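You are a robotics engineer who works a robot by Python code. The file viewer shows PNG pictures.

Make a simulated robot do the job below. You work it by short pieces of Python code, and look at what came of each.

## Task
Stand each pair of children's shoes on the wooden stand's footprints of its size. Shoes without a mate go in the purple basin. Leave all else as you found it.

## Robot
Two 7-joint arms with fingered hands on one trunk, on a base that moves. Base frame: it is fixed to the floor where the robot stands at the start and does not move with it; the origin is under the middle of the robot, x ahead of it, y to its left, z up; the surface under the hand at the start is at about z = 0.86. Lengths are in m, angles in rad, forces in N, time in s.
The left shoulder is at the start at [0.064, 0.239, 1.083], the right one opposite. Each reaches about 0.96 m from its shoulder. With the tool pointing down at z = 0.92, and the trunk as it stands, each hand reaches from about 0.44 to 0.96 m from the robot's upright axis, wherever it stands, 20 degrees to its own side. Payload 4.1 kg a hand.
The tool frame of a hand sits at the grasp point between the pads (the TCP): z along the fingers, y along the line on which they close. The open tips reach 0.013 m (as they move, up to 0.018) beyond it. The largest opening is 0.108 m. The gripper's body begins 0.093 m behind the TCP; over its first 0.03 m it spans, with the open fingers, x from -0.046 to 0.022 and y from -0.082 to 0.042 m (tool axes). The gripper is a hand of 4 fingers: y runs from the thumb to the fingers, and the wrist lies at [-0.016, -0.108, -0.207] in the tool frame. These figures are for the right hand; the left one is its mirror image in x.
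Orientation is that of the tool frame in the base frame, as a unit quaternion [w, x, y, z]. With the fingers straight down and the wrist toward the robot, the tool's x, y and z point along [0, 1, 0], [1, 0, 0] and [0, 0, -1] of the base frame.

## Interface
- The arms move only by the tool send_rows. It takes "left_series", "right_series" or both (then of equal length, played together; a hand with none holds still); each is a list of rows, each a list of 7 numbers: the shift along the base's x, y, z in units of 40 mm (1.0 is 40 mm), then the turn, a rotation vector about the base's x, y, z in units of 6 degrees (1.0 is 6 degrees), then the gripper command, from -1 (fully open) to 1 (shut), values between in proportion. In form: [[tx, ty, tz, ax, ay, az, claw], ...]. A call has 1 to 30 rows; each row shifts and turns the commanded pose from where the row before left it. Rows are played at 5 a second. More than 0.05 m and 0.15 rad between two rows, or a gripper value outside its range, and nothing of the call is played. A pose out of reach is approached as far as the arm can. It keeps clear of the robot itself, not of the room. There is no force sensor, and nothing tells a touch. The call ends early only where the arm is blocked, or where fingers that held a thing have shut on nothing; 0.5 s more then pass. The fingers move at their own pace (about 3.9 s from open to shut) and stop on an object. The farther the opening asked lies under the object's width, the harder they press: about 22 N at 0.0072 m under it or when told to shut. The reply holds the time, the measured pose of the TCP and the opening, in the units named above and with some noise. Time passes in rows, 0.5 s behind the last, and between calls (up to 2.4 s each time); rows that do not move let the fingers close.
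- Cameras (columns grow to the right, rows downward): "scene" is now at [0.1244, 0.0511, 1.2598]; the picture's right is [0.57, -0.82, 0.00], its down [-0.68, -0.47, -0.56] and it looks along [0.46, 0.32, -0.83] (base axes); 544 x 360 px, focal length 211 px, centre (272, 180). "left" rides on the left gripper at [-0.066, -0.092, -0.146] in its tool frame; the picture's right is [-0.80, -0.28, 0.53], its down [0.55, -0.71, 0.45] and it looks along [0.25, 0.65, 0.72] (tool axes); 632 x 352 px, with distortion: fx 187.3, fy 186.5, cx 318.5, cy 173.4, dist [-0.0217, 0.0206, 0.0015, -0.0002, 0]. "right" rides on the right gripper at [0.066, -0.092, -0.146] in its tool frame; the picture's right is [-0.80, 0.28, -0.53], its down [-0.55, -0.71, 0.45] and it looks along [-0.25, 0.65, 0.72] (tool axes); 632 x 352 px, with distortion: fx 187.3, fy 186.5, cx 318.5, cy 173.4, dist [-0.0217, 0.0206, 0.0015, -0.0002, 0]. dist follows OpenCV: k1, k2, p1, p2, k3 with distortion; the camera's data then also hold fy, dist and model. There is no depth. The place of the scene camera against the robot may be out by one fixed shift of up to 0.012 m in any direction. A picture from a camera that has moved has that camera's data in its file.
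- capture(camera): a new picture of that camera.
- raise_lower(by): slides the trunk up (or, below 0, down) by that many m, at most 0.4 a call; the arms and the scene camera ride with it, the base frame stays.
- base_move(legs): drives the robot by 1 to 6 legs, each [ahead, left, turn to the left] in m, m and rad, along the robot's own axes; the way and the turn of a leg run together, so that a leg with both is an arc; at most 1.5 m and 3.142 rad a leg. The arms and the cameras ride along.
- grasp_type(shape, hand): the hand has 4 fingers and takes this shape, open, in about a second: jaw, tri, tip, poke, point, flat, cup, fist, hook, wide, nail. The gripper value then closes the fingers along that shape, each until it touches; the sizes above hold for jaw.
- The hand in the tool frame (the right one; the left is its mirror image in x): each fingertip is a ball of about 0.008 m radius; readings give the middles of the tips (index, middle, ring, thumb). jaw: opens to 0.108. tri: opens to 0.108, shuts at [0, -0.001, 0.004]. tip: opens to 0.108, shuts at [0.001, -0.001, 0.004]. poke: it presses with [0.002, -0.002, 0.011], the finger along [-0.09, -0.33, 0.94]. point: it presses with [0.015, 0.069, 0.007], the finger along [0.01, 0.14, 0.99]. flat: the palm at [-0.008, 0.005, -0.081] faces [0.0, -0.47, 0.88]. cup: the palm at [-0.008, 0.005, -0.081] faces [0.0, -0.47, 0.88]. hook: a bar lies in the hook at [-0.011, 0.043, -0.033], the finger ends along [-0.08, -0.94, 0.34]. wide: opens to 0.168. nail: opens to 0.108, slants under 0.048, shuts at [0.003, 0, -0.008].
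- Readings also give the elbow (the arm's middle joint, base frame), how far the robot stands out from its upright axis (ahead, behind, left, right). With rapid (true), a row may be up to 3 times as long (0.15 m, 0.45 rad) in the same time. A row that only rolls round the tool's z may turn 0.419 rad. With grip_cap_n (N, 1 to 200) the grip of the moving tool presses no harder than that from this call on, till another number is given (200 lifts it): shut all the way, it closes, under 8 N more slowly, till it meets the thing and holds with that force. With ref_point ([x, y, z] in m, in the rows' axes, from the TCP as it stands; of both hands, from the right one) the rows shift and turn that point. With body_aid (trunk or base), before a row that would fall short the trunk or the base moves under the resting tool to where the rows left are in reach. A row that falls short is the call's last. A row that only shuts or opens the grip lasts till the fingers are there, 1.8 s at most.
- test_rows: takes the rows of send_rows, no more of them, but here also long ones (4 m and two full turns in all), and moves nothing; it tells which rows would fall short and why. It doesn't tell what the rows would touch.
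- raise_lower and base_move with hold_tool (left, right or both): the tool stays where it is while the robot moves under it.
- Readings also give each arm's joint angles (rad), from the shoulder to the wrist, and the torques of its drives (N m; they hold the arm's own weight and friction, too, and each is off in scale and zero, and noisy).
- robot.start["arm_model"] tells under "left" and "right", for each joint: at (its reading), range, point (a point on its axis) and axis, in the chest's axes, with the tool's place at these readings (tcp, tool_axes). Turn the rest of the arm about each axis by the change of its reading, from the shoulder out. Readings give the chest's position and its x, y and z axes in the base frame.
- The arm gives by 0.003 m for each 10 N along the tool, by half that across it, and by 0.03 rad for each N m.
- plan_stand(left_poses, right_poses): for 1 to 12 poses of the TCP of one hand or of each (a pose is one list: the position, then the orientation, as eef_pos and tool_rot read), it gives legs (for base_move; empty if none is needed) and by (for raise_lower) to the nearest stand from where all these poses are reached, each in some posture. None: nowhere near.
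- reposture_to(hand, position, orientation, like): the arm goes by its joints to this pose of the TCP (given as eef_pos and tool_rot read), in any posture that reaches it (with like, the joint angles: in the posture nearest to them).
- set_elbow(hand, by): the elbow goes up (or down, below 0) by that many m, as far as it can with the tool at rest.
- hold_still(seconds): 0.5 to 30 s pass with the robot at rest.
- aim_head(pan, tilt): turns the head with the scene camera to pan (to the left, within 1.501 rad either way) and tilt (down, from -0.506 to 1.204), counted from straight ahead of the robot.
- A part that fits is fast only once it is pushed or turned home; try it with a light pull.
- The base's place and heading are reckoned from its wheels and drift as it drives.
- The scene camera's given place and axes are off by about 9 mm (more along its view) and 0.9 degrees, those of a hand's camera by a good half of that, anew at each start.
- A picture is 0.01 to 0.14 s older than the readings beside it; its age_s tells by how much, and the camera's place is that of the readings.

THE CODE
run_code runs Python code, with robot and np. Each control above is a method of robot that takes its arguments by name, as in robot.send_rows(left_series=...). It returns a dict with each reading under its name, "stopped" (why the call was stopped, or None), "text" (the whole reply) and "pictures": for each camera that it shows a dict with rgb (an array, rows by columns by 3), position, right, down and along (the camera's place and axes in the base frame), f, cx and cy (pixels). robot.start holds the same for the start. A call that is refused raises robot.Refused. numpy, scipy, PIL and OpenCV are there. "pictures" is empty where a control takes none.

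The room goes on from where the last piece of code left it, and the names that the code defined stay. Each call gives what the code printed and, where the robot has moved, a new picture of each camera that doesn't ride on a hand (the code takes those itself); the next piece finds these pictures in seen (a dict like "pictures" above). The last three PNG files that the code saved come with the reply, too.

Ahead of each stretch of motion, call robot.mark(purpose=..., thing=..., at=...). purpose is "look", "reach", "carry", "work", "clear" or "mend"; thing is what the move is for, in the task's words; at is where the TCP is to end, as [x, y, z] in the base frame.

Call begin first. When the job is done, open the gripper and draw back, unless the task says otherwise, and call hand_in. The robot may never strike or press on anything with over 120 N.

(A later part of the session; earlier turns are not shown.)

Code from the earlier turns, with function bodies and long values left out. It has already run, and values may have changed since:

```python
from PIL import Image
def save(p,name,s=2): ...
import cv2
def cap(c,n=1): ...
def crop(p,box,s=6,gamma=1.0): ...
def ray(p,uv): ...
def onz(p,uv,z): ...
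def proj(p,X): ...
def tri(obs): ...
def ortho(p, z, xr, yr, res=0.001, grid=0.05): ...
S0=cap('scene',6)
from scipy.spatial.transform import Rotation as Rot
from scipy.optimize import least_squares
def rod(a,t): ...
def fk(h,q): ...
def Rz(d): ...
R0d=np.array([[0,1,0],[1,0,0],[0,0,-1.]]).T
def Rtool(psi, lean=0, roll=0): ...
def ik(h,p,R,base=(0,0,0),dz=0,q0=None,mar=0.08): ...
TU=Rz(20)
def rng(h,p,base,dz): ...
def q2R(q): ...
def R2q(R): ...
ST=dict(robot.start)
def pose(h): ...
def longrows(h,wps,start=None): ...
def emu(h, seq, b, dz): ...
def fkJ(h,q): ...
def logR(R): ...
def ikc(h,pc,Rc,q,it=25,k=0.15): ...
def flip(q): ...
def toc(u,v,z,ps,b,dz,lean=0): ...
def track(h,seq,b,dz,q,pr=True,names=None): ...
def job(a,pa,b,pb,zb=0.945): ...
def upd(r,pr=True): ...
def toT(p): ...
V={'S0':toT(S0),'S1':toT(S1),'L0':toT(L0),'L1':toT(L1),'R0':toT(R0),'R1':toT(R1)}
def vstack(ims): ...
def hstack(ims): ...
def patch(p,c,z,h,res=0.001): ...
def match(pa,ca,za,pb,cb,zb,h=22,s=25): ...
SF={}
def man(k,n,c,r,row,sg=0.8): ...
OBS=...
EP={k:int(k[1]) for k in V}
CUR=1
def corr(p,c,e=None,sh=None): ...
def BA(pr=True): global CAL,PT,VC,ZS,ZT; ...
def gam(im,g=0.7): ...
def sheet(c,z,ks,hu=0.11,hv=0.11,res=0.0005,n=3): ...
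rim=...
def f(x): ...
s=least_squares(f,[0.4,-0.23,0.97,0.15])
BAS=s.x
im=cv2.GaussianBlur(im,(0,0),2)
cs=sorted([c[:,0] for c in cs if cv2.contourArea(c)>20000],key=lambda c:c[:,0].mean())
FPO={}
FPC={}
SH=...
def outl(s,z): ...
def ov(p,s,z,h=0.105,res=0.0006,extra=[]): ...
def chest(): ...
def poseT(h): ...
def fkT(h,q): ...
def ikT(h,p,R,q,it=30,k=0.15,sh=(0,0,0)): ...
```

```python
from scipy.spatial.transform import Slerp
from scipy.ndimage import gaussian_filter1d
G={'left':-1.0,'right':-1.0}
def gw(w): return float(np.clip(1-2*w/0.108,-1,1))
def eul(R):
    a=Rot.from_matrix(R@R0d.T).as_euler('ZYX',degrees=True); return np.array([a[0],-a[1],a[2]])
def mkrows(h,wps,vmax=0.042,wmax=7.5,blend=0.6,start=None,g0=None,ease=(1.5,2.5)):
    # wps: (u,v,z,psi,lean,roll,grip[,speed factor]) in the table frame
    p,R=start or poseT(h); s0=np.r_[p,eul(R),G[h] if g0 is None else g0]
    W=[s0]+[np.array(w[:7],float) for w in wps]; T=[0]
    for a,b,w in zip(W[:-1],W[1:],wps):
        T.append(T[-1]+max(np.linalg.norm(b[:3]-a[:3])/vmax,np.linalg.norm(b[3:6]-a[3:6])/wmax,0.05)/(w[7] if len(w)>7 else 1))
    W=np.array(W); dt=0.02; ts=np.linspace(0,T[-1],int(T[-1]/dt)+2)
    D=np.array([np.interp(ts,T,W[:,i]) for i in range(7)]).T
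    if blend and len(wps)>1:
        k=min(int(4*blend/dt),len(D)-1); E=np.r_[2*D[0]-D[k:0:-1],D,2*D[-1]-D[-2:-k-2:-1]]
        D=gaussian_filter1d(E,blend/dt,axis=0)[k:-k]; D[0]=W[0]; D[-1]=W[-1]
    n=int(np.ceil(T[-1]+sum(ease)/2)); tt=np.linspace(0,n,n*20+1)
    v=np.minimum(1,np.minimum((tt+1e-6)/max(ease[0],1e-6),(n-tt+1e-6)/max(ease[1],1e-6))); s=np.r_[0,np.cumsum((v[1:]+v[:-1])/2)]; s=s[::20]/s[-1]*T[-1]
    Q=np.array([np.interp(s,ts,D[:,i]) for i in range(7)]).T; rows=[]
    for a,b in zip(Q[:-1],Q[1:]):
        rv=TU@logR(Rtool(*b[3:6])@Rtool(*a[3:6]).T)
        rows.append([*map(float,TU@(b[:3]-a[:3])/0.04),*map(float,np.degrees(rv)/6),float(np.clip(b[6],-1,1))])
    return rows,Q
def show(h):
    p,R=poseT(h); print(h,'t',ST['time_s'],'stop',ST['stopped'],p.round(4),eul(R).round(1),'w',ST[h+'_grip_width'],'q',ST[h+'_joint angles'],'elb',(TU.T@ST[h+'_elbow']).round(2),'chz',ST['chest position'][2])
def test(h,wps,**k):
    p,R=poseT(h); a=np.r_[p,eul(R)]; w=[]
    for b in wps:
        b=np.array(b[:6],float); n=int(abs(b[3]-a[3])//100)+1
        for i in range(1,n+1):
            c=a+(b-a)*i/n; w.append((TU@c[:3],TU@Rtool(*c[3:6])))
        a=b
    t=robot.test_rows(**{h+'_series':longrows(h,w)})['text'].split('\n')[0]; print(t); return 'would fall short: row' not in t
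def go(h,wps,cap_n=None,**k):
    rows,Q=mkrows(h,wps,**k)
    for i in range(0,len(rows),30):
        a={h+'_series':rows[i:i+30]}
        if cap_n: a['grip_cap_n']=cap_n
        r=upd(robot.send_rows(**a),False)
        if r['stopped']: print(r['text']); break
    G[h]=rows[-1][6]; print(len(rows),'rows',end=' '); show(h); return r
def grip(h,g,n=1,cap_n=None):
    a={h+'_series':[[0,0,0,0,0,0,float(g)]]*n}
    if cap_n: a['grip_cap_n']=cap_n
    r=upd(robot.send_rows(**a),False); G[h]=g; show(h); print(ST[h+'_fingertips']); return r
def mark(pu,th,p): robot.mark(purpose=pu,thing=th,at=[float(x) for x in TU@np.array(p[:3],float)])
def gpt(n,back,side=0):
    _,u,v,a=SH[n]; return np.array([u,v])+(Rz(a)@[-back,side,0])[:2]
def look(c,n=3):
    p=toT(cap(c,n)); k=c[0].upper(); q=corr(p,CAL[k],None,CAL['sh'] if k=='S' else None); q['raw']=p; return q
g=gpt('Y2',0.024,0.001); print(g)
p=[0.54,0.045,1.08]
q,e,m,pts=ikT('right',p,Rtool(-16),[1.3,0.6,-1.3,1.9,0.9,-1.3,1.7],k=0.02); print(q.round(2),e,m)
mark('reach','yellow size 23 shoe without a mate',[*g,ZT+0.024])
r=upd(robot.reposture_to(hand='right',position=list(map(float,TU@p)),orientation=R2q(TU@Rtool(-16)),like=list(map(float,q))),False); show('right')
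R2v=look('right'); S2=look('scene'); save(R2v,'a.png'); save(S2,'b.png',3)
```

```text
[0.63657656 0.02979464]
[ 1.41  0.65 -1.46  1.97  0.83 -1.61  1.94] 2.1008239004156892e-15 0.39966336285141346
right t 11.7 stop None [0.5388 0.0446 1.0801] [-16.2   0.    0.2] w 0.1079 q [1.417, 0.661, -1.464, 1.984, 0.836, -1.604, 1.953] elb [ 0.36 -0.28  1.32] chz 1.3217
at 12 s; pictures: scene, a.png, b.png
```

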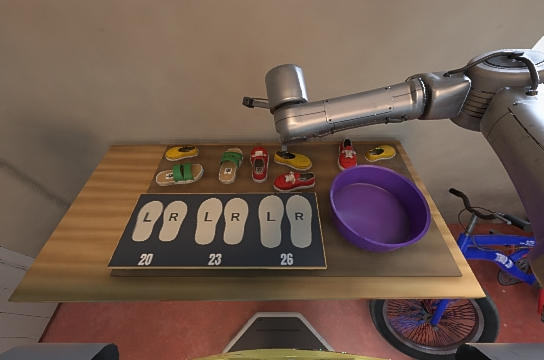

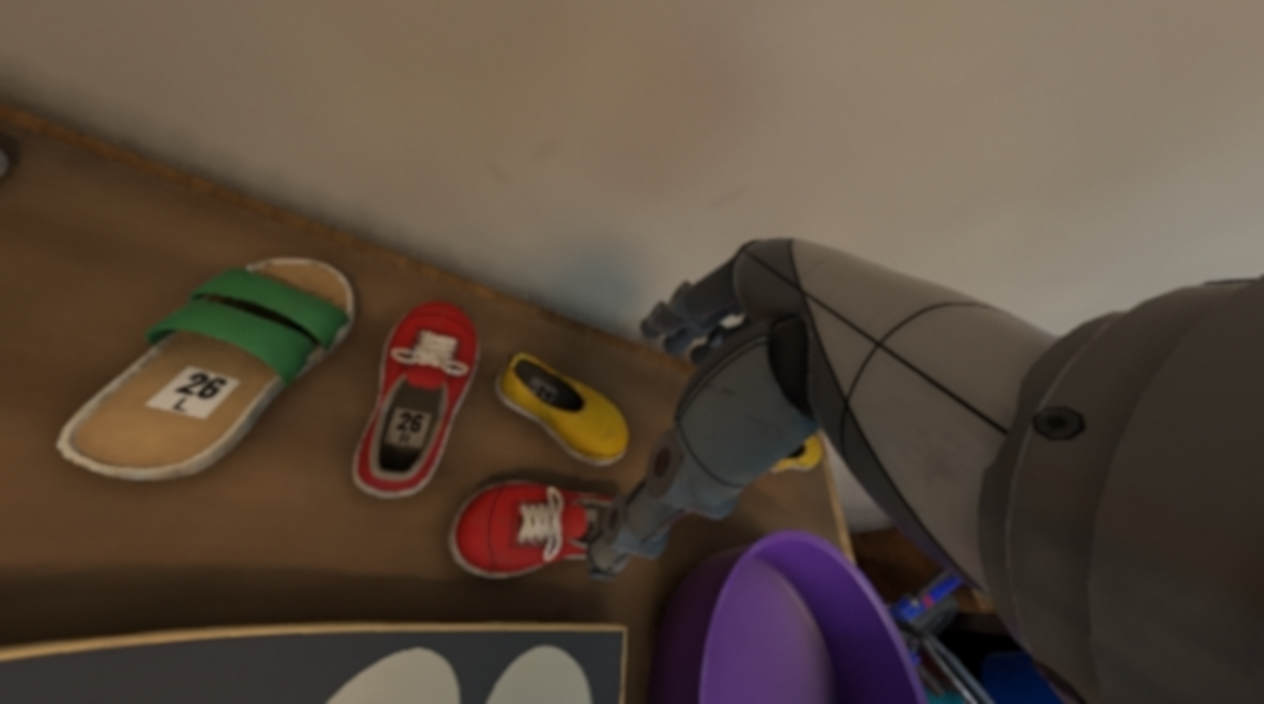

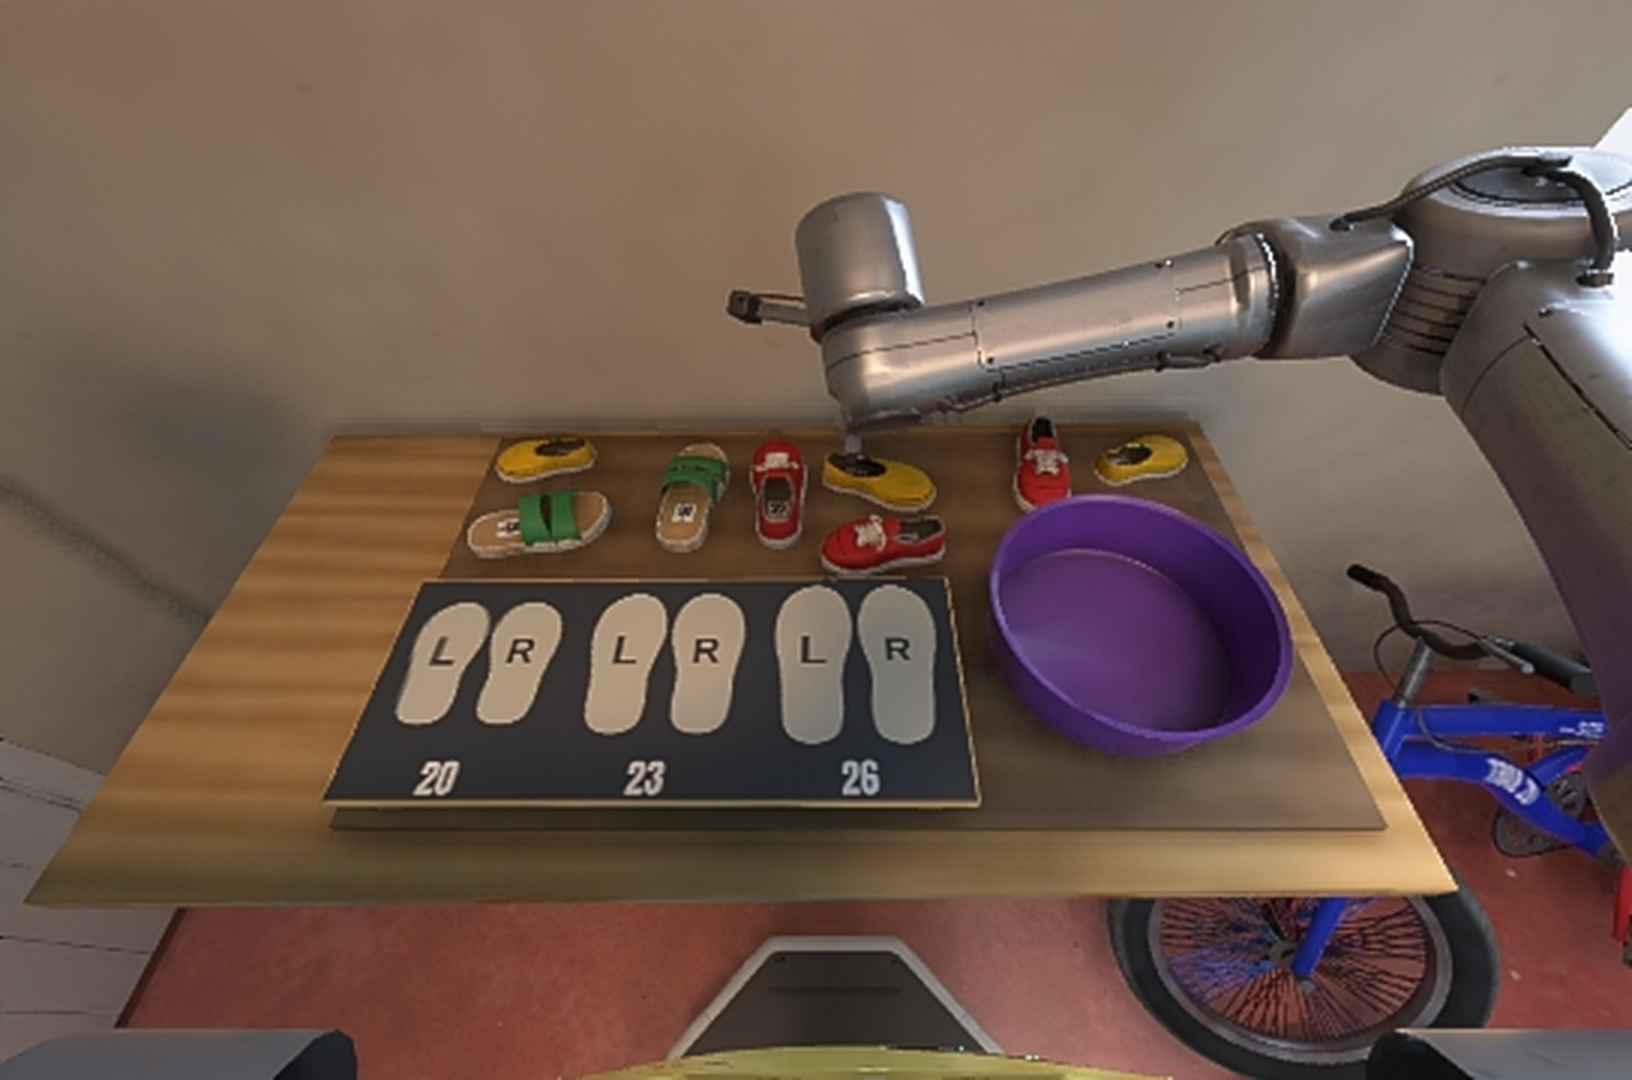

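```python
SH['R1'][0]='26R'; SH['R1'][3]=2
def addview(k,q,extra={},skip=()):
    V[k]=q['raw']; EP[k]=CUR; c=[]
    for n in SF:
        if n in skip: continue
        uv,sc=match(VC['S1'],PT[n],ZS,q,PT[n],ZS,s=12)
        if sc>0.88: OBS.append((k,n,uv,0.4 if k[0]=='S' else 0.6)); c.append((n,((onz(q,uv,ZS)-PT[n])[:2]*1000).round(1).tolist()))
    for n,src in extra.items():
        uv,sc=match(VC[src],PT[n],PT[n][2],q,PT[n],PT[n][2],s=12)
        if sc>0.8: OBS.append((k,n,uv,0.7)); c.append((n,((onz(q,uv,PT[n][2])-PT[n])[:2]*1000).round(1).tolist()))
    print(k,c)
addview('R2',R2v,{'G2lab':'L0'})
BA()
def tips(h):
    p,R=poseT(h); return np.array(ST[h+'_fingertips'])@R.T+p
def dots(p,X,box=None,s=4,g=0.7):
    box=box or (0,0,p['rgb'].shape[1],p['rgb'].shape[0]); im=np.array(crop(p,box,s,g))
    for x,uv in zip(X,proj(p,X)):
        rr=0.008*p['f']/((x-p['position'])@p['along'])*s
        cv2.circle(im,(int((uv[0]+.5-box[0])*s),int((uv[1]+.5-box[1])*s)),int(abs(rr)),(0,255,0),1)
    return Image.fromarray(im)
tp1=np.array(ST['right_fingertips'])@(TU.T@q2R([0.0,0.571,0.821,-0.001])).T+TU.T@[0.4174,0.2338,1.3316]
hstack([dots(VC['R2'],tips('right'),(270,110,400,310),5),dots(VC['S1'],tp1,(240,0,320,100),8)]).save('a.png')
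hstack([ov(VC['R2'],SH[n],ZT+(0.022 if n[0]=='G' else 0.005)) for n in['G2','R1','Y2','R2']]).save('b.png')
```

```text
R2 [('G2lab', [-1.1, -1.7])]
rms 0.8005207116594737 ZS,ZT 0.9125916182342918 0.8633219206392849 [0.00347606 0.00427717] pt sd [0.00294245 0.0027912  0.00348867]
{'S': array([-0.0011,  0.002 , -0.0019, -0.0079, -0.0113,  0.0152]), 'L': array([ 0.001 ,  0.0022,  0.004 , -0.0041, -0.0051,  0.0007]), 'R': array([ 0.003 , -0.0003, -0.0032, -0.0031,  0.0023, -0.0015]), 'sh': array([-0.0013,  0.0018, -0.0007]), 'e': {0: array([ 0.00064896, -0.00183158,  0.00032429])}}
at 12 s; pictures: a.png, b.png
```

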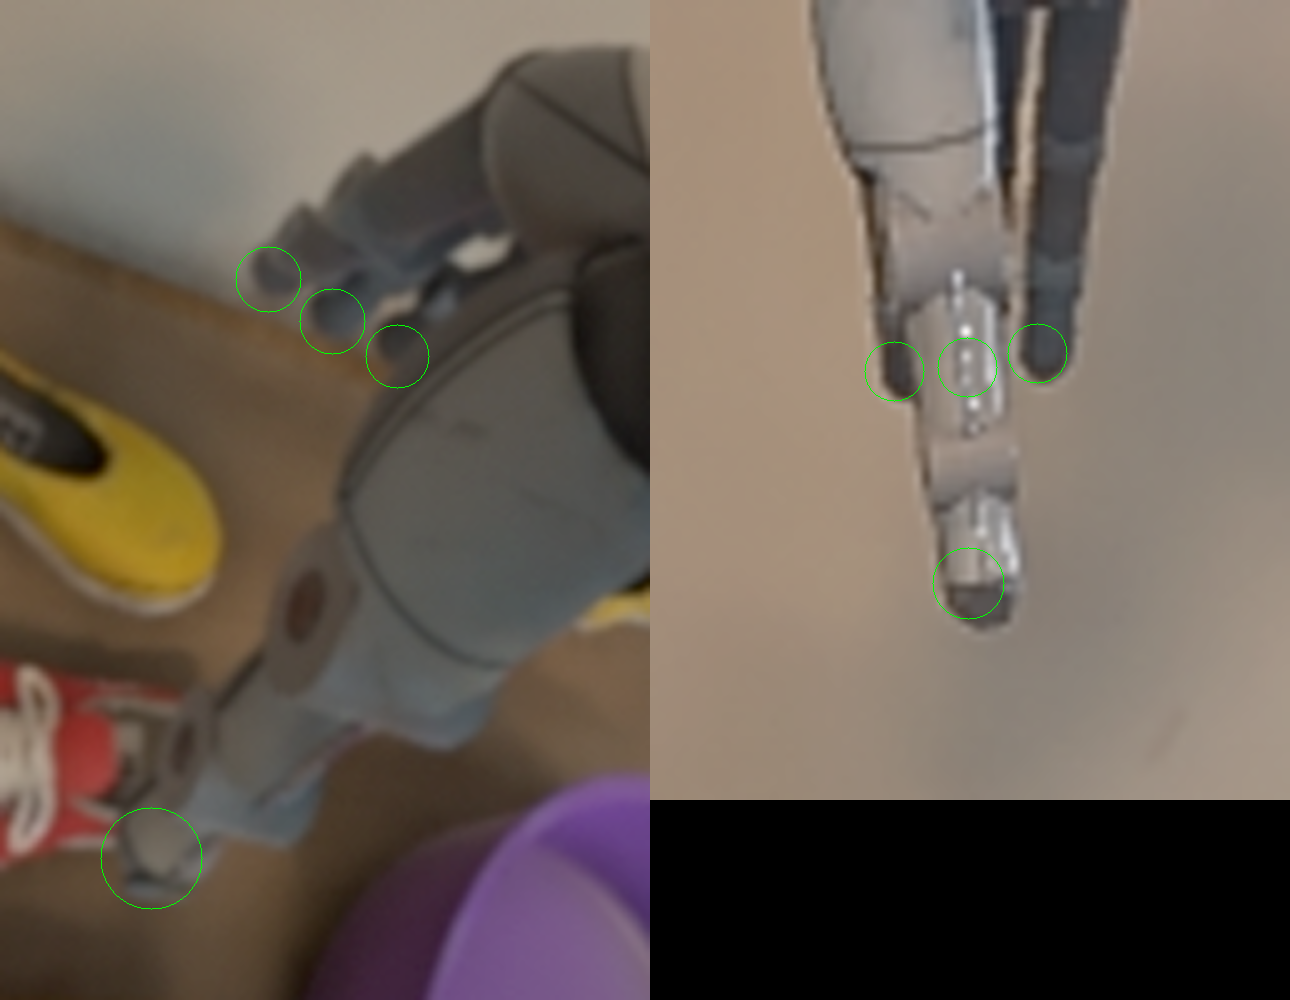

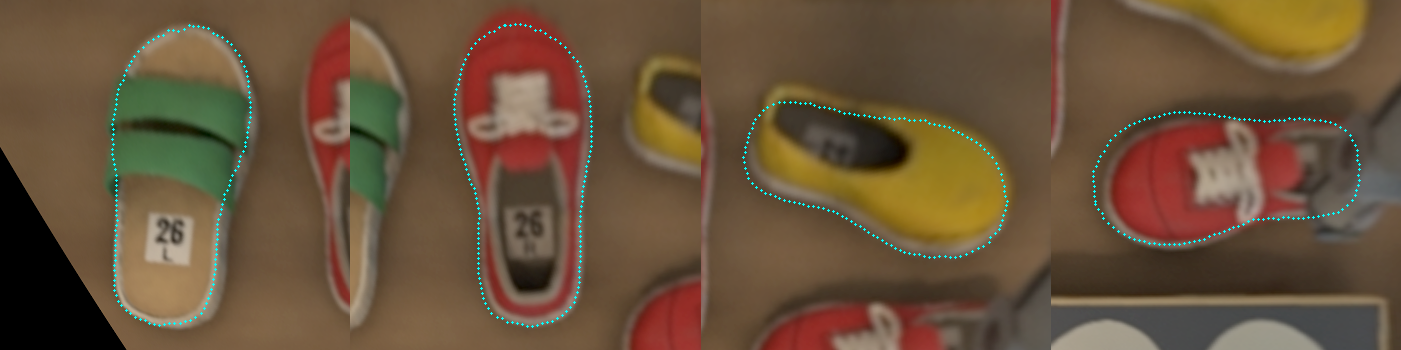

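```python
g=gpt('Y2',0.024,0.001); o=gw(0.082)
w=[(*g,0.97,-16,0,0,o),(*g,ZT+0.026,-16,0,0,o,0.6)]
if test('right',w):
    go('right',w); print(ST['right_fingertips'])
    a=look('right'); dots(a,tips('right'),(170,70,470,352),4).save('a.png')
```

```text
every row is in reach
9 rows right t 13.8 stop None [0.6389 0.0309 0.8885] [-15.6  -0.3  -0.2] w 0.0834 q [1.208, 0.447, -1.62, 1.374, 0.628, -1.183, 1.808] elb [ 0.35 -0.22  1.21] chz 1.3215
[[0.008, 0.0497, 0.0045], [-0.01, 0.0481, 0.0044], [-0.0269, 0.0496, 0.0001], [-0.0054, -0.0494, 0.0023]]
at 14 s; pictures: scene, a.png
```

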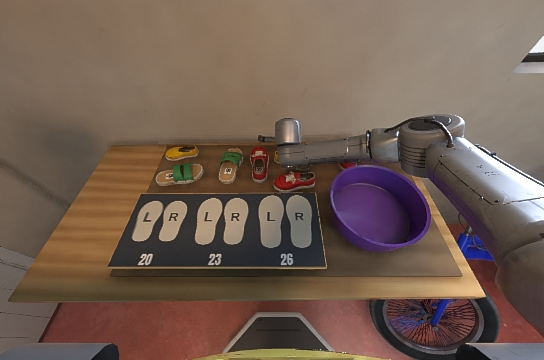

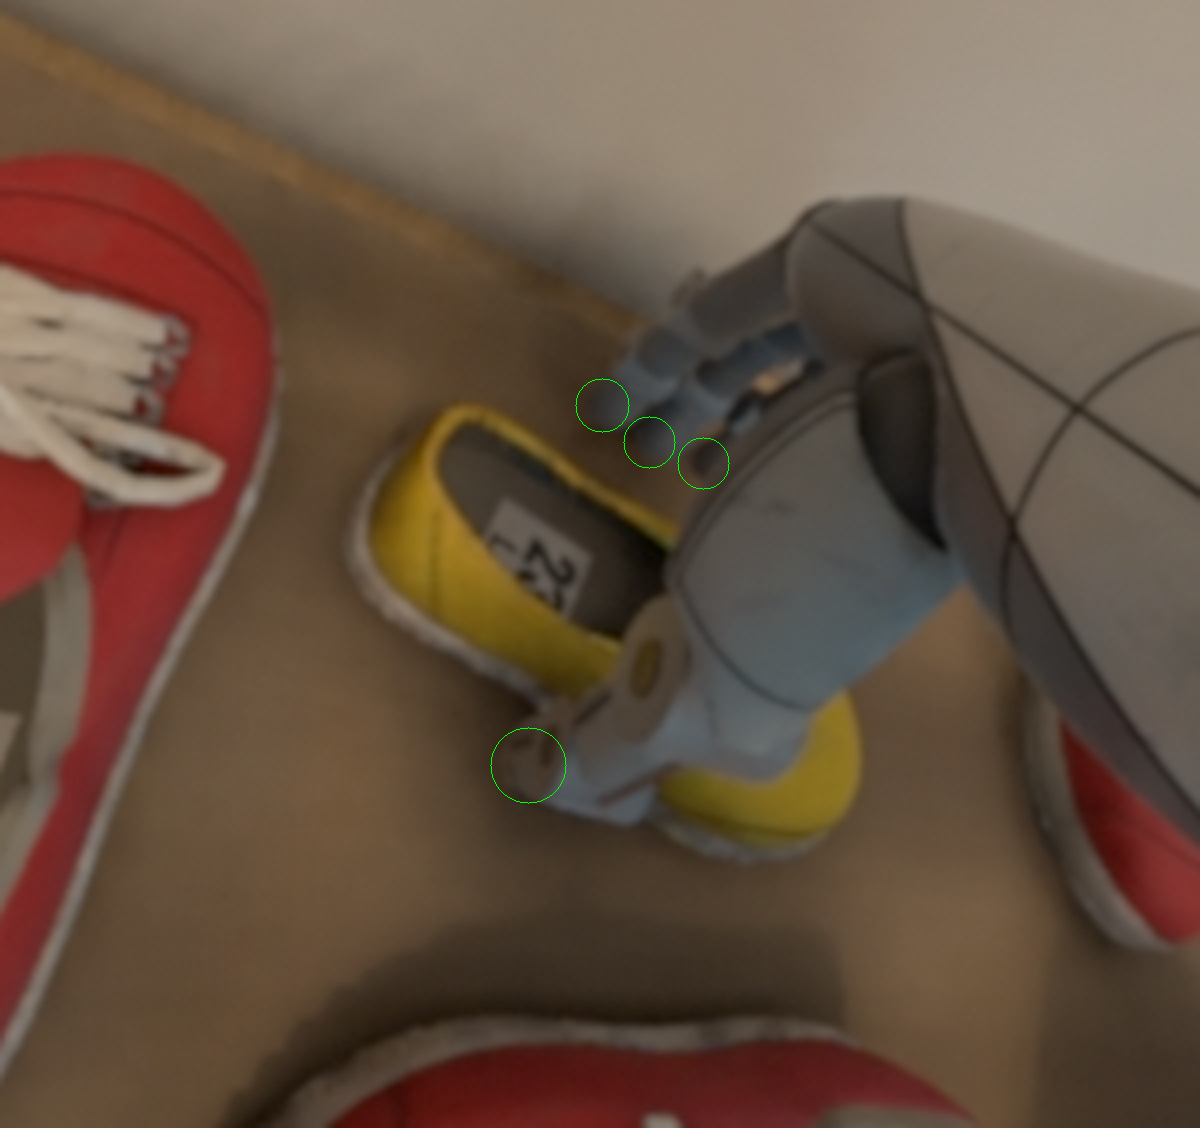

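```python
def close(h,dz=0,cap_n=15):
    rows=([[0,0,dz/0.04,0,0,0,1.0]] if dz else [])+[[0,0,0,0,0,0,1.0]]
    r=upd(robot.send_rows(**{h+'_series':rows,'grip_cap_n':cap_n}),False); G[h]=1.0; show(h); print(ST[h+'_fingertips']); return r
r=close('right',-0.004); print(r['text'][-900:])
b=look('right'); dots(b,tips('right'),(170,70,470,352),4).save('a.png')
```

```text
right t 14.6 stop None [0.6372 0.0309 0.8864] [-15.6  -0.1  -0.2] w 0.0671 q [1.201, 0.443, -1.621, 1.367, 0.621, -1.18, 1.81] elb [ 0.35 -0.22  1.21] chz 1.3215
[[0.0077, 0.0401, 0.0048], [-0.0097, 0.039, 0.0046], [-0.0268, 0.04, -0.0004], [-0.0054, -0.0431, 0.0033]]
.772, 0.363]
left_joint torques: [4.07, 18.58, 8.36, -2.34, -0.85, 0.88, 0.07]
left_elbow: [-0.3, 0.6297, 1.3142]
right_eef_pos: [0.5882, 0.247, 0.8864]
right_tool_rot: [0.001, 0.68, 0.734, -0.002]
right_grip_width: 0.0671
right_shape: jaw
right_fingertips: [[0.0077, 0.0401, 0.0048], [-0.0097, 0.039, 0.0046], [-0.0268, 0.04, -0.0004], [-0.0054, -0.0431, 0.0033]]
right_joint angles: [1.201, 0.443, -1.621, 1.367, 0.621, -1.18, 1.81]
right_joint torques: [22.59, 6.9, 9.55, 0.01, -1.44, -0.38, 0.15]
right_elbow: [0.4027, -0.0921, 1.2087]
right joints allow a turn about the tool's z of: [1.047, -1.047]
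trunk travel left (down, up): [-0.828, 0.112]
robot x, y, heading: [-0.1174, 0.0309, 0.353]
stands out: [0.809, 0.289, 0.691, 0.376]
chest position: [-0.1159, 0.0363, 1.3215]
chest axes: [[0.9374, 0.3482, -0.0032], [-0.3482, 0.9374, -0.0021], [0.0023, 0.003, 1.0]]
head pan, tilt: [0.002, 0.901]
at 15 s; pictures: scene, a.png
```

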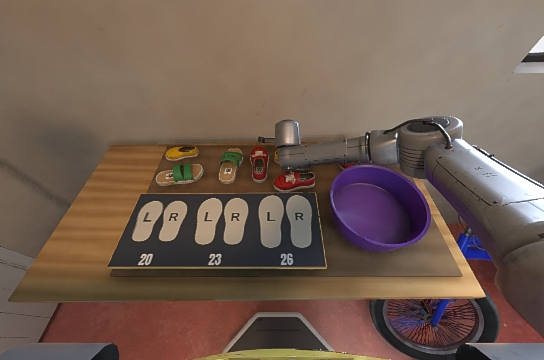

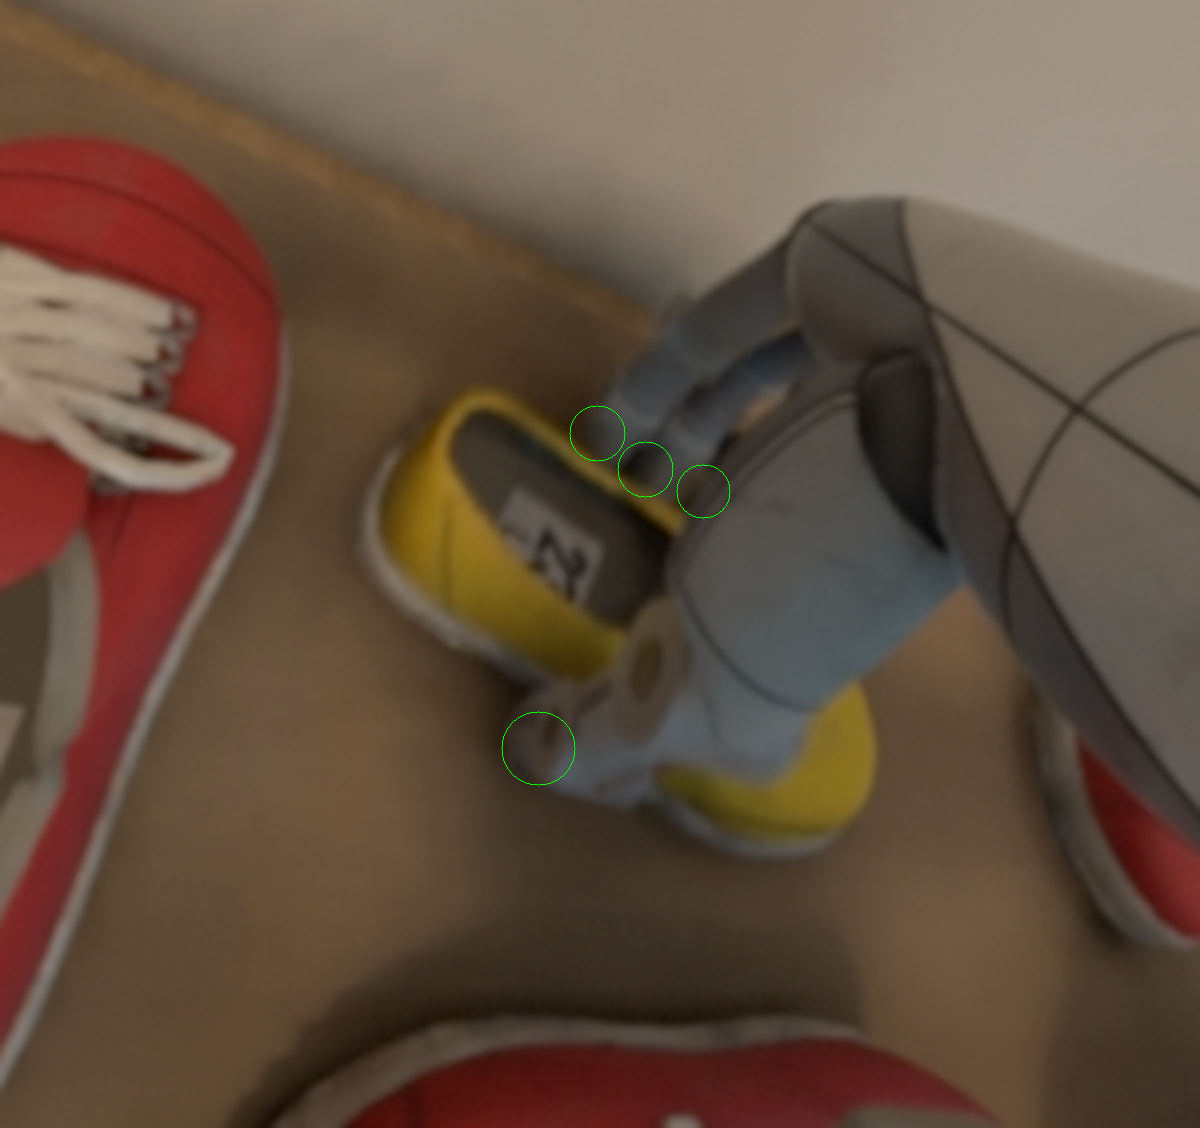

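```python
r=grip('right',1.0,1)
b=look('right'); dots(b,tips('right'),(170,70,470,352),4).save('a.png')
```

```text
right t 16.1 stop None [0.6381 0.0295 0.8858] [-15.6  -0.3  -0.2] w 0.0497 q [1.203, 0.443, -1.62, 1.367, 0.625, -1.178, 1.808] elb [ 0.35 -0.23  1.21] chz 1.3216
[[0.009, 0.0245, 0.0039], [-0.0097, 0.0258, 0.004], [-0.0276, 0.025, 0.001], [-0.0037, -0.0424, 0.0029]]
at 16 s; pictures: scene, a.png
```

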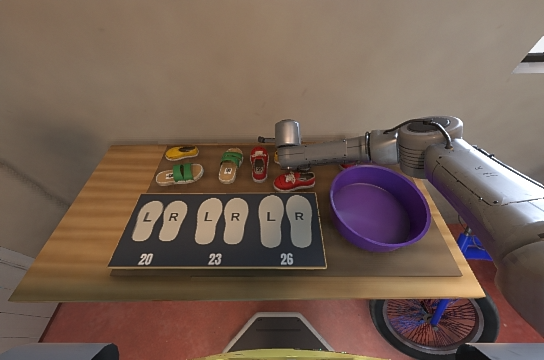

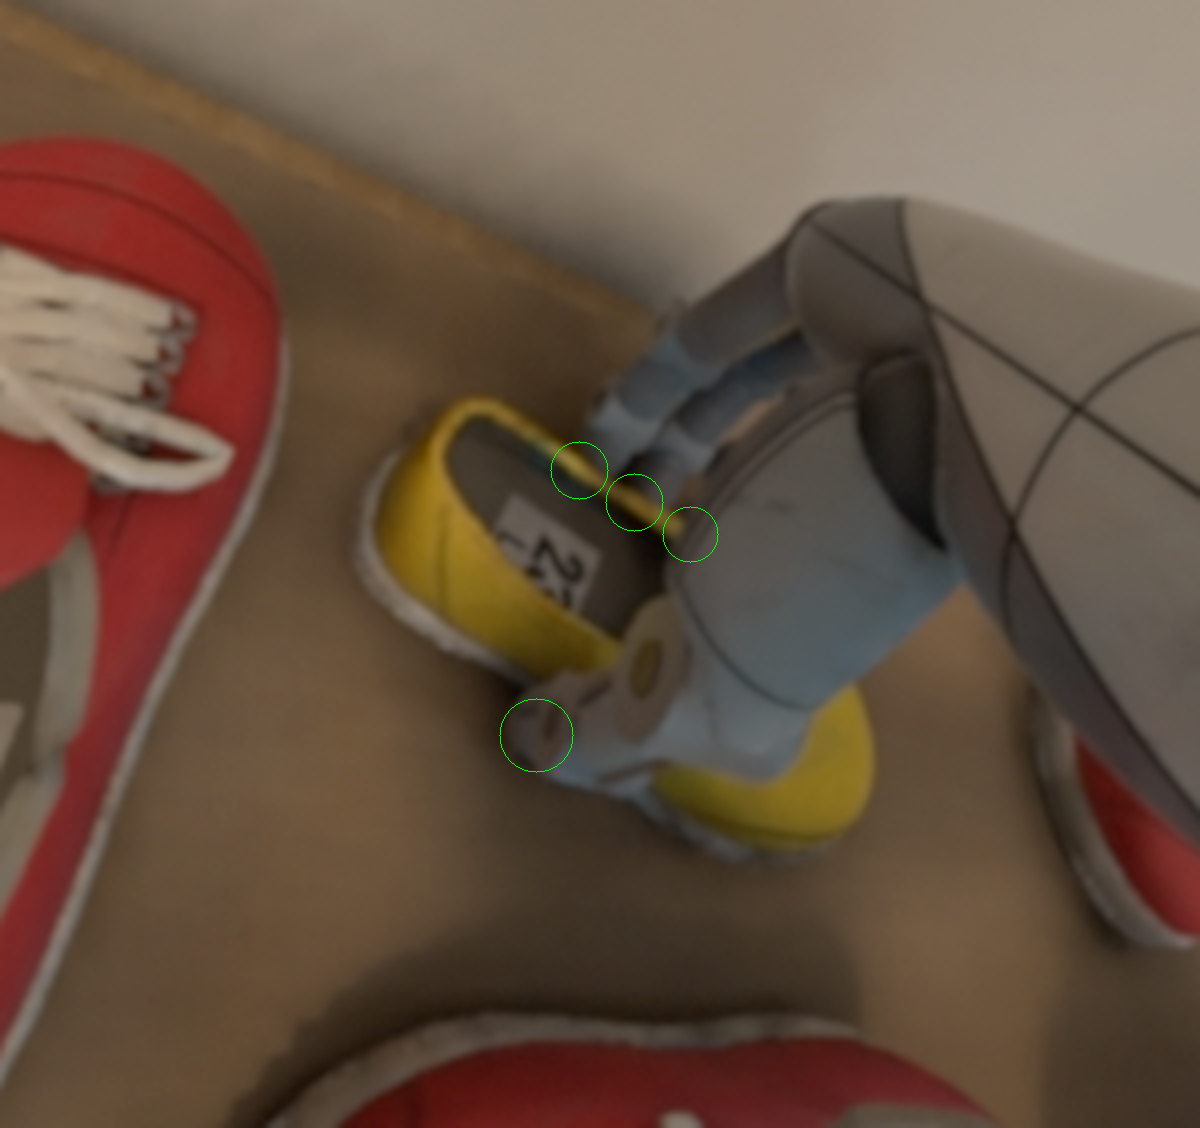

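```python
print(onz(VC['S1'],np.array([(1085,550),(1180,590),(1230,680),(1010,590)])/3,ZT+0.004)[:,:2]-BAS[:2])
ps=25; d=Rz(ps)@[0.052,0.024,0]; tg=BAS[:2]+d[:2]; print(tg)
p,_=poseT('right')
w=[(p[0]-0.005,p[1],0.96,-16,0,0,1,0.7),(0.58,-0.02,1.025,-8,0,0,1),(*tg,1.02,ps,0,0,1),(*tg,0.96,ps,0,0,1)]
mark('carry','yellow size 23 shoe without a mate, to the purple basin',[*tg,0.891])
if test('right',w+[(*tg,0.89,ps,0,0,1)]):
    go('right',w); print(ST['right_fingertips'])
    a=look('right'); dots(a,tips('right'),None,2).save('a.png')
```

```text
[[ 0.13109726 -0.01402946]
 [ 0.07094607 -0.11083738]
 [-0.04448037 -0.12435446]
 [ 0.07233314  0.0898982 ]]
[ 0.42056699 -0.18772914]
every row is in reach
14 rows right t 19.6 stop None [ 0.4203 -0.1868  0.9594] [24.8  0.2  0.1] w 0.036 q [0.967, 1.379, -1.637, 2.272, 0.295, -0.702, 1.328] elb [ 0.16 -0.51  1.32] chz 1.322
[[0.0096, 0.0216, 0.0052], [-0.0099, 0.0203, 0.0051], [-0.0272, 0.0152, 0.0005], [-0.0049, -0.0366, 0.0032]]
at 20 s; pictures: scene, a.png
```

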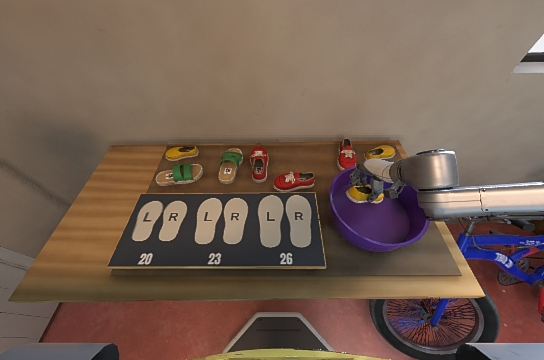

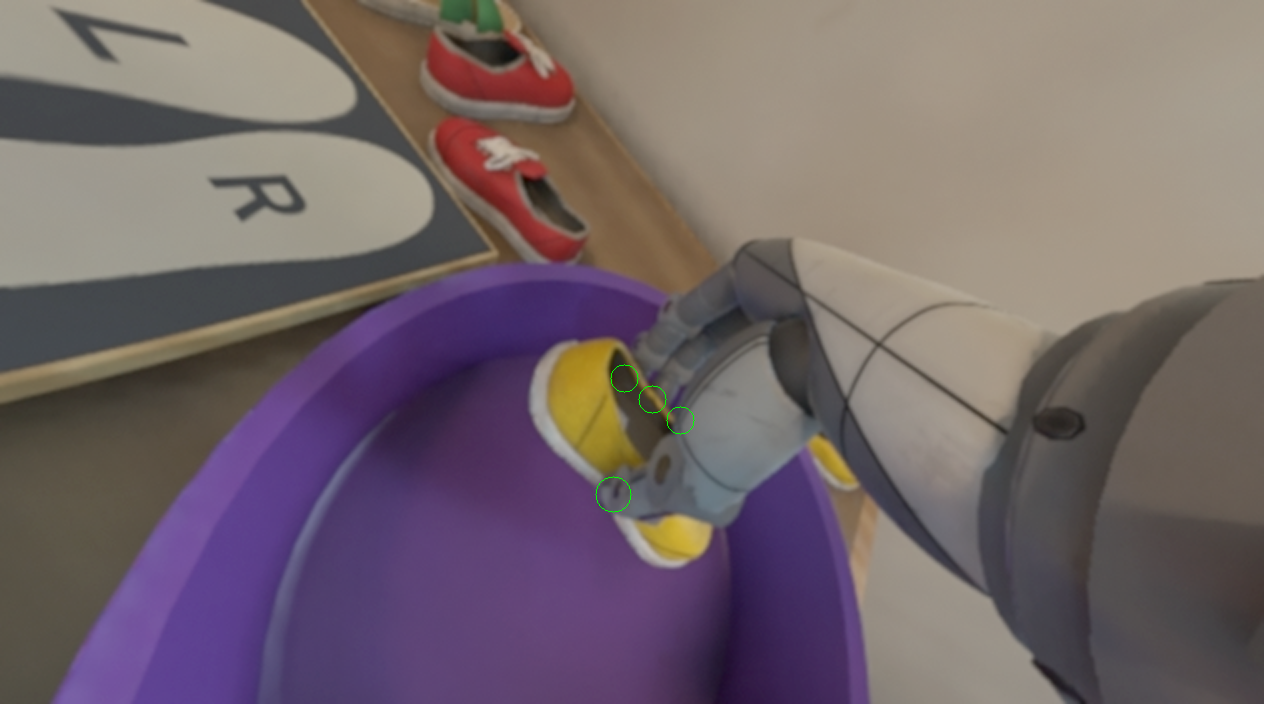

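```python
a2=look('right');s=look('scene',4)
hstack([dots(a2,tips('right'),(240,130,400,300),6),dots(s,tips('right'),(330,140,420,220),9)]).save('a.png')
crop(a2,(190,0,320,140),8,0.8).save('b.png')
crop(S0,(240,78,352,156),12,0.7).save('c.png')
```

```text
at 20 s; pictures: a.png, b.png, c.png
```

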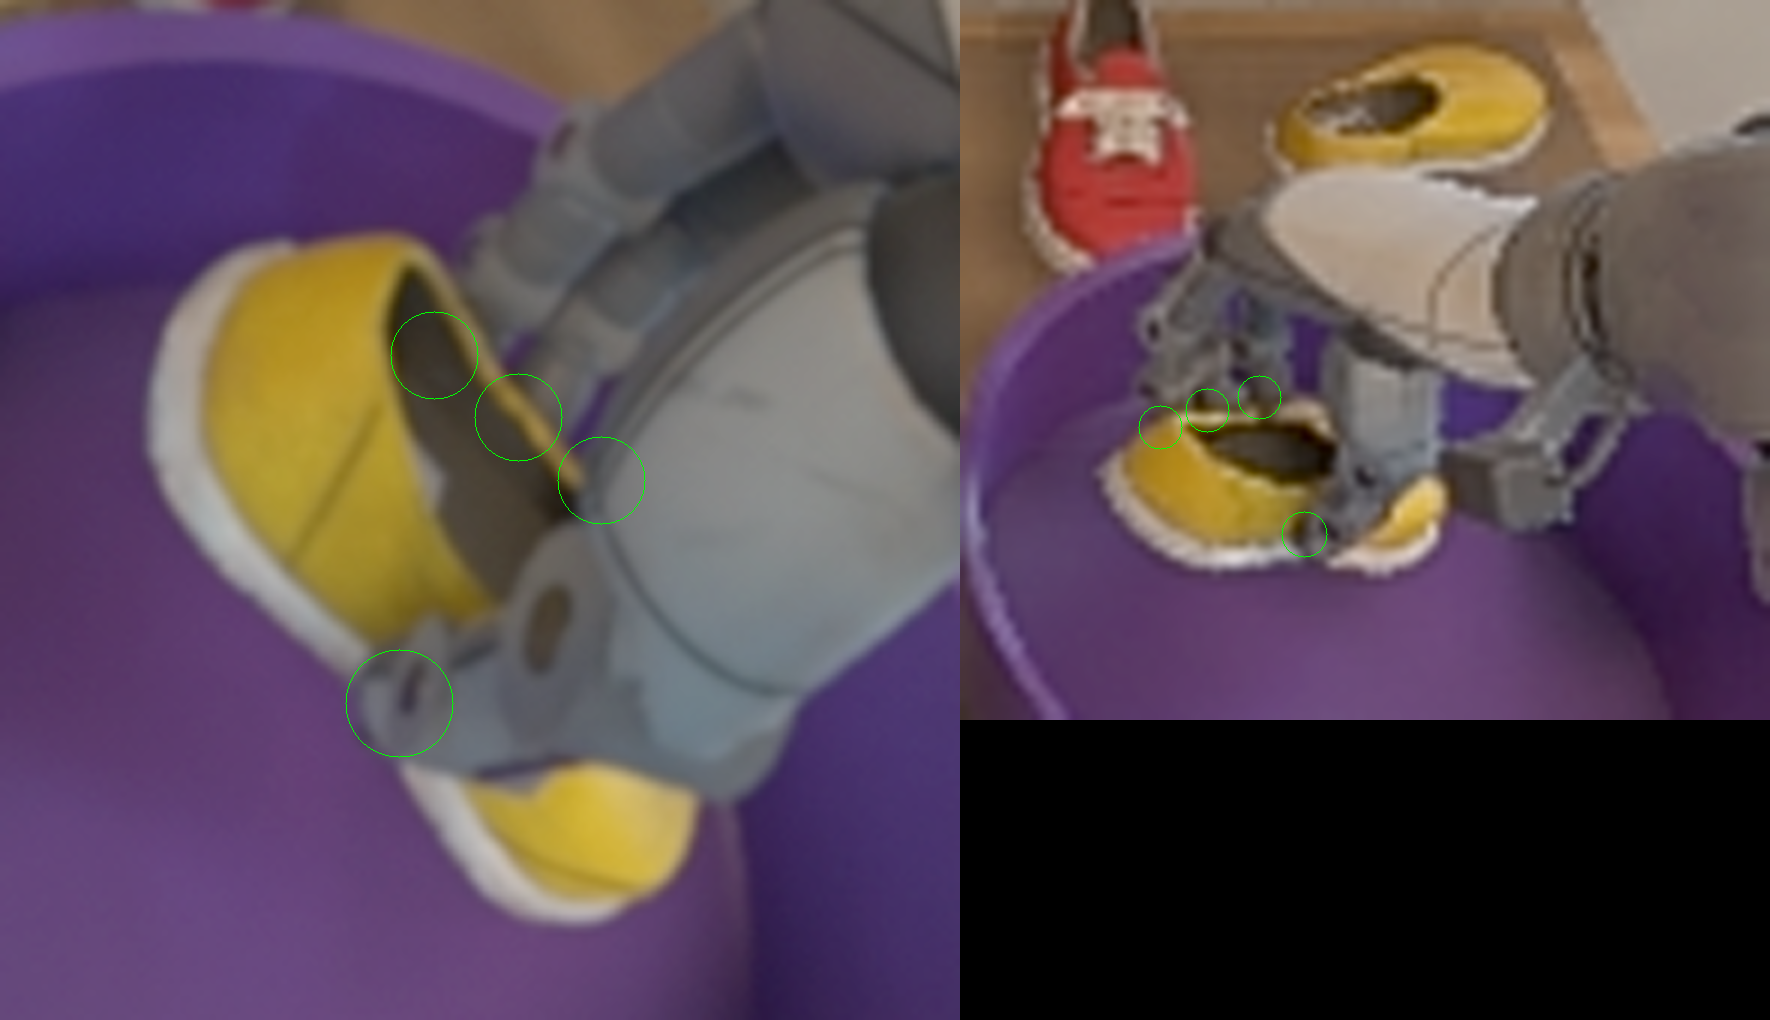

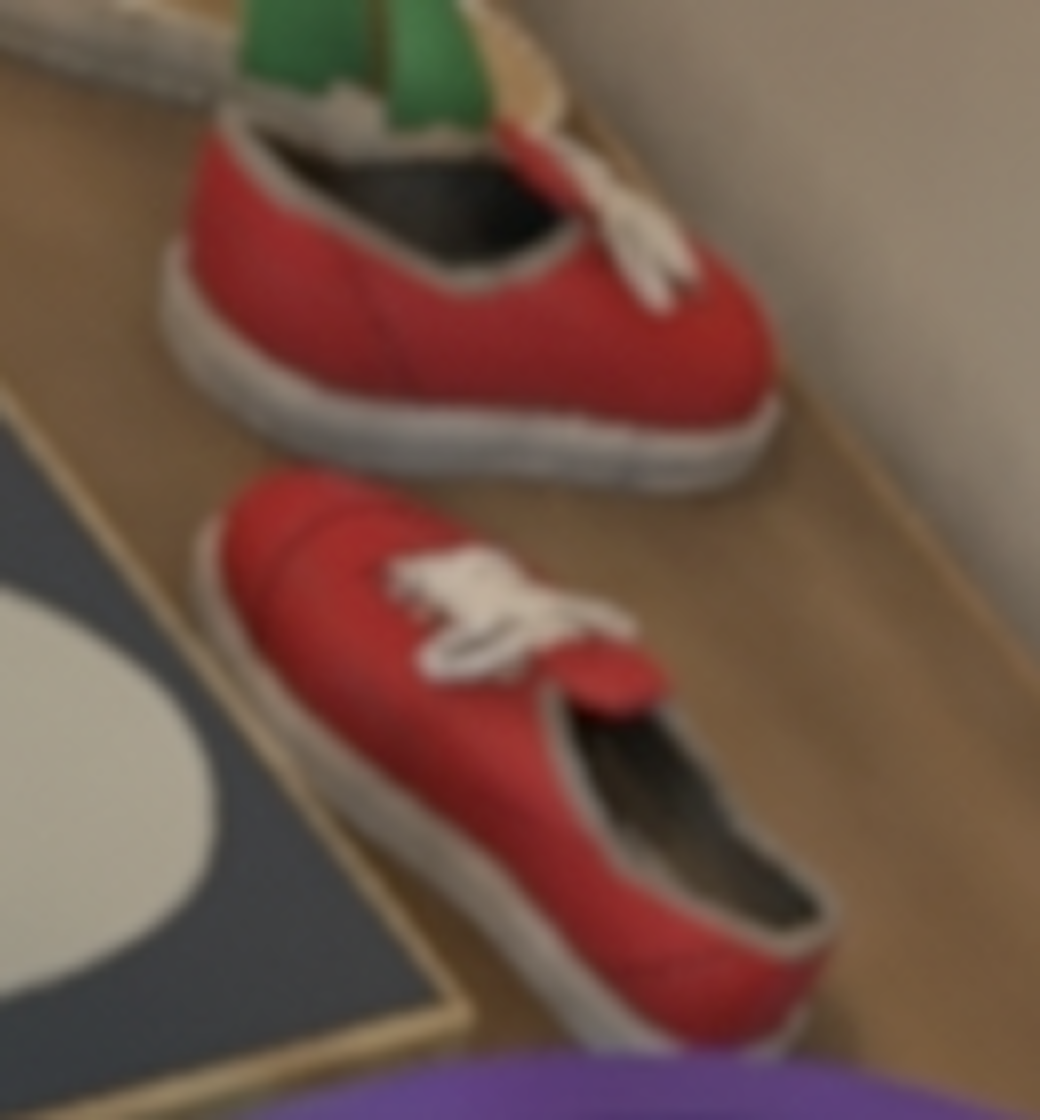

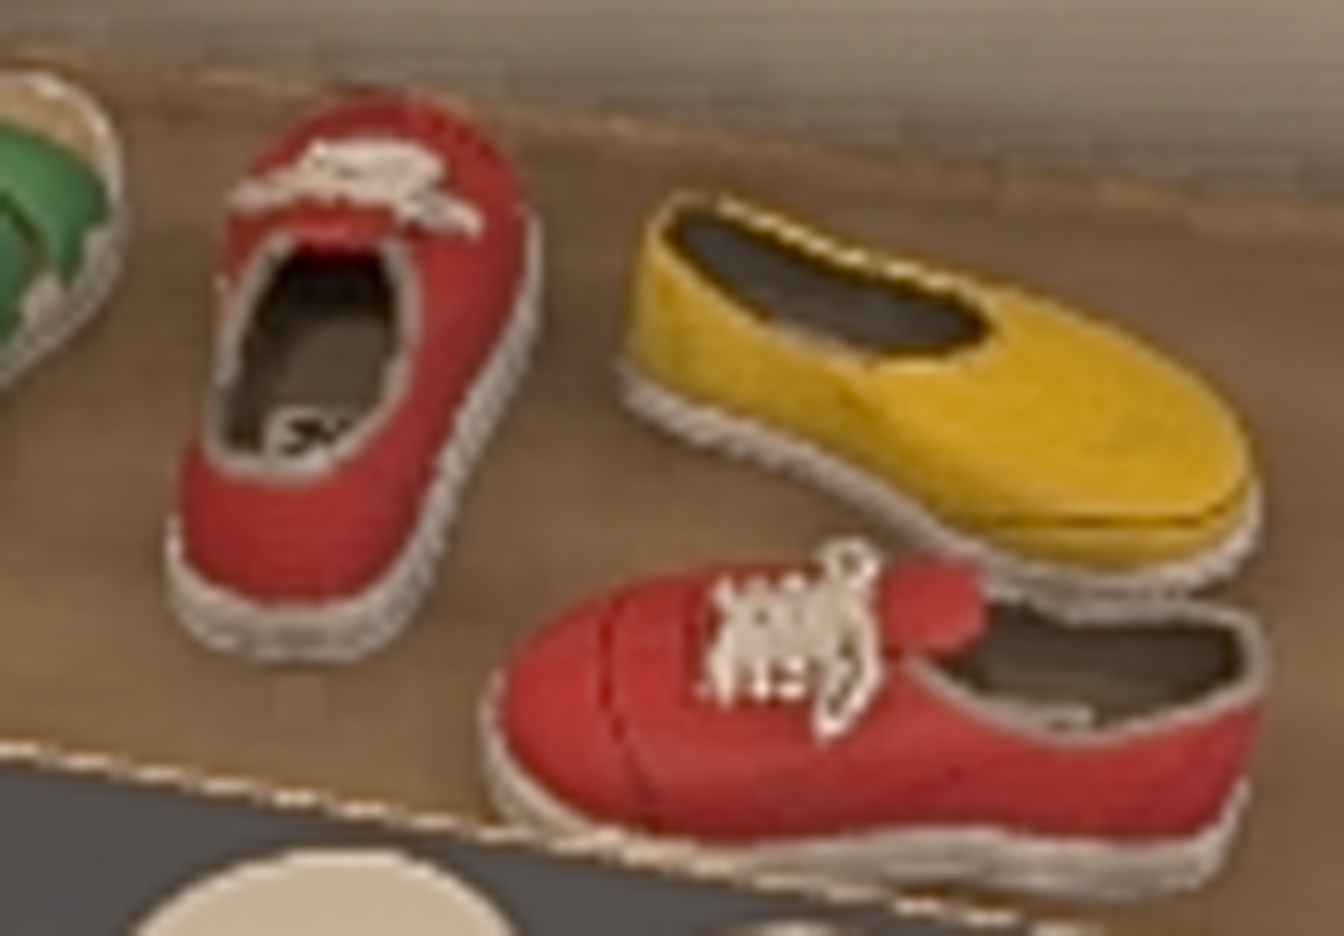

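```python
def sole(n,inset=0.004):
    o=FPO[n]; t=np.roll(o,-2,0)-np.roll(o,2,0); nn=np.c_[t[:,1],-t[:,0]]; nn/=np.linalg.norm(nn,axis=1,keepdims=True); nn*=np.sign((nn*o).sum())
    return gaussian_filter1d(o-nn*inset,1,axis=0,mode='wrap')
def sole3(n,c,R,z=0): 
    o=sole(n); return np.c_[o,np.full(len(o),z)]@R.T+c
def segd(P,Q):
    A=Q;B=np.roll(Q,-1,0); d=B-A; t=np.clip(((P[:,None]-A)*d).sum(2)/((d*d).sum(1)+1e-12),0,1)
    return np.linalg.norm(P[:,None]-A-t[...,None]*d,axis=2).min(1)
pa=np.array([(280,240),(210,262),(165,340),(148,430),(175,515),(250,600),(335,672),(405,775),(470,870),(520,912),(580,922),(630,900)])/6+[240,130]-.5
pb=(np.array([(1100,475),(1115,515),(1165,555),(1220,568),(1280,560),(1340,568),(1385,573),(1425,555),(1445,515)])-[960,0])/9+[330,140]-.5
p,R=poseT('right')
def f(x):
    X=sole3('23L',x[:3],Rot.from_euler('ZYX',x[3:],degrees=True).as_matrix())
    return np.r_[segd(pa,proj(a2,X)),segd(pb,proj(s,X))]
x0=np.r_[p+Rz(-65)@[0.01,0,-0.035],-65,25,0]
f1=least_squares(f,x0,x_scale=[.01]*3+[5]*3); print(f1.x,f1.fun.round(1))
Rs=Rot.from_euler('ZYX',f1.x[3:],degrees=True).as_matrix(); X=sole3('23L',f1.x[:3],Rs); print(X[:,2].min()-p[2],'tips in shoe frame',((tips('right')-f1.x[:3])@Rs).round(4),'tcp',(p-f1.x[:3])@Rs)
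print('level tool',eul(Rz(f1.x[3])@Rs.T@R))
addview('R3',a2)
```

```text
[  0.41905738  -0.20735012   0.94056943 -69.00200932  21.16983516   3.3870069 ] [0.6 1.5 0.7 1.8 0.3 1.  1.  0.5 0.9 0.6 1.1 0.5 0.1 0.8 0.1 0.9 1.2 1.1 1.3 1.3 1.9]
-0.046666916369749734 tips in shoe frame [[-0.0327  0.0296  0.0003]
 [-0.0145  0.03    0.0074]
 [ 0.0003  0.0267  0.0182]
 [-0.0162 -0.027   0.012 ]] tcp [-0.02422885  0.00918048  0.01028585]
level tool [ 24.65158956  -4.56273309 -20.82134628]
R3 [('l5', [2.5, 4.4]), ('t4', [2.0, 5.3]), ('t5', [2.4, 4.5])]
at 20 s; pictures: none, as the robot has not moved
```

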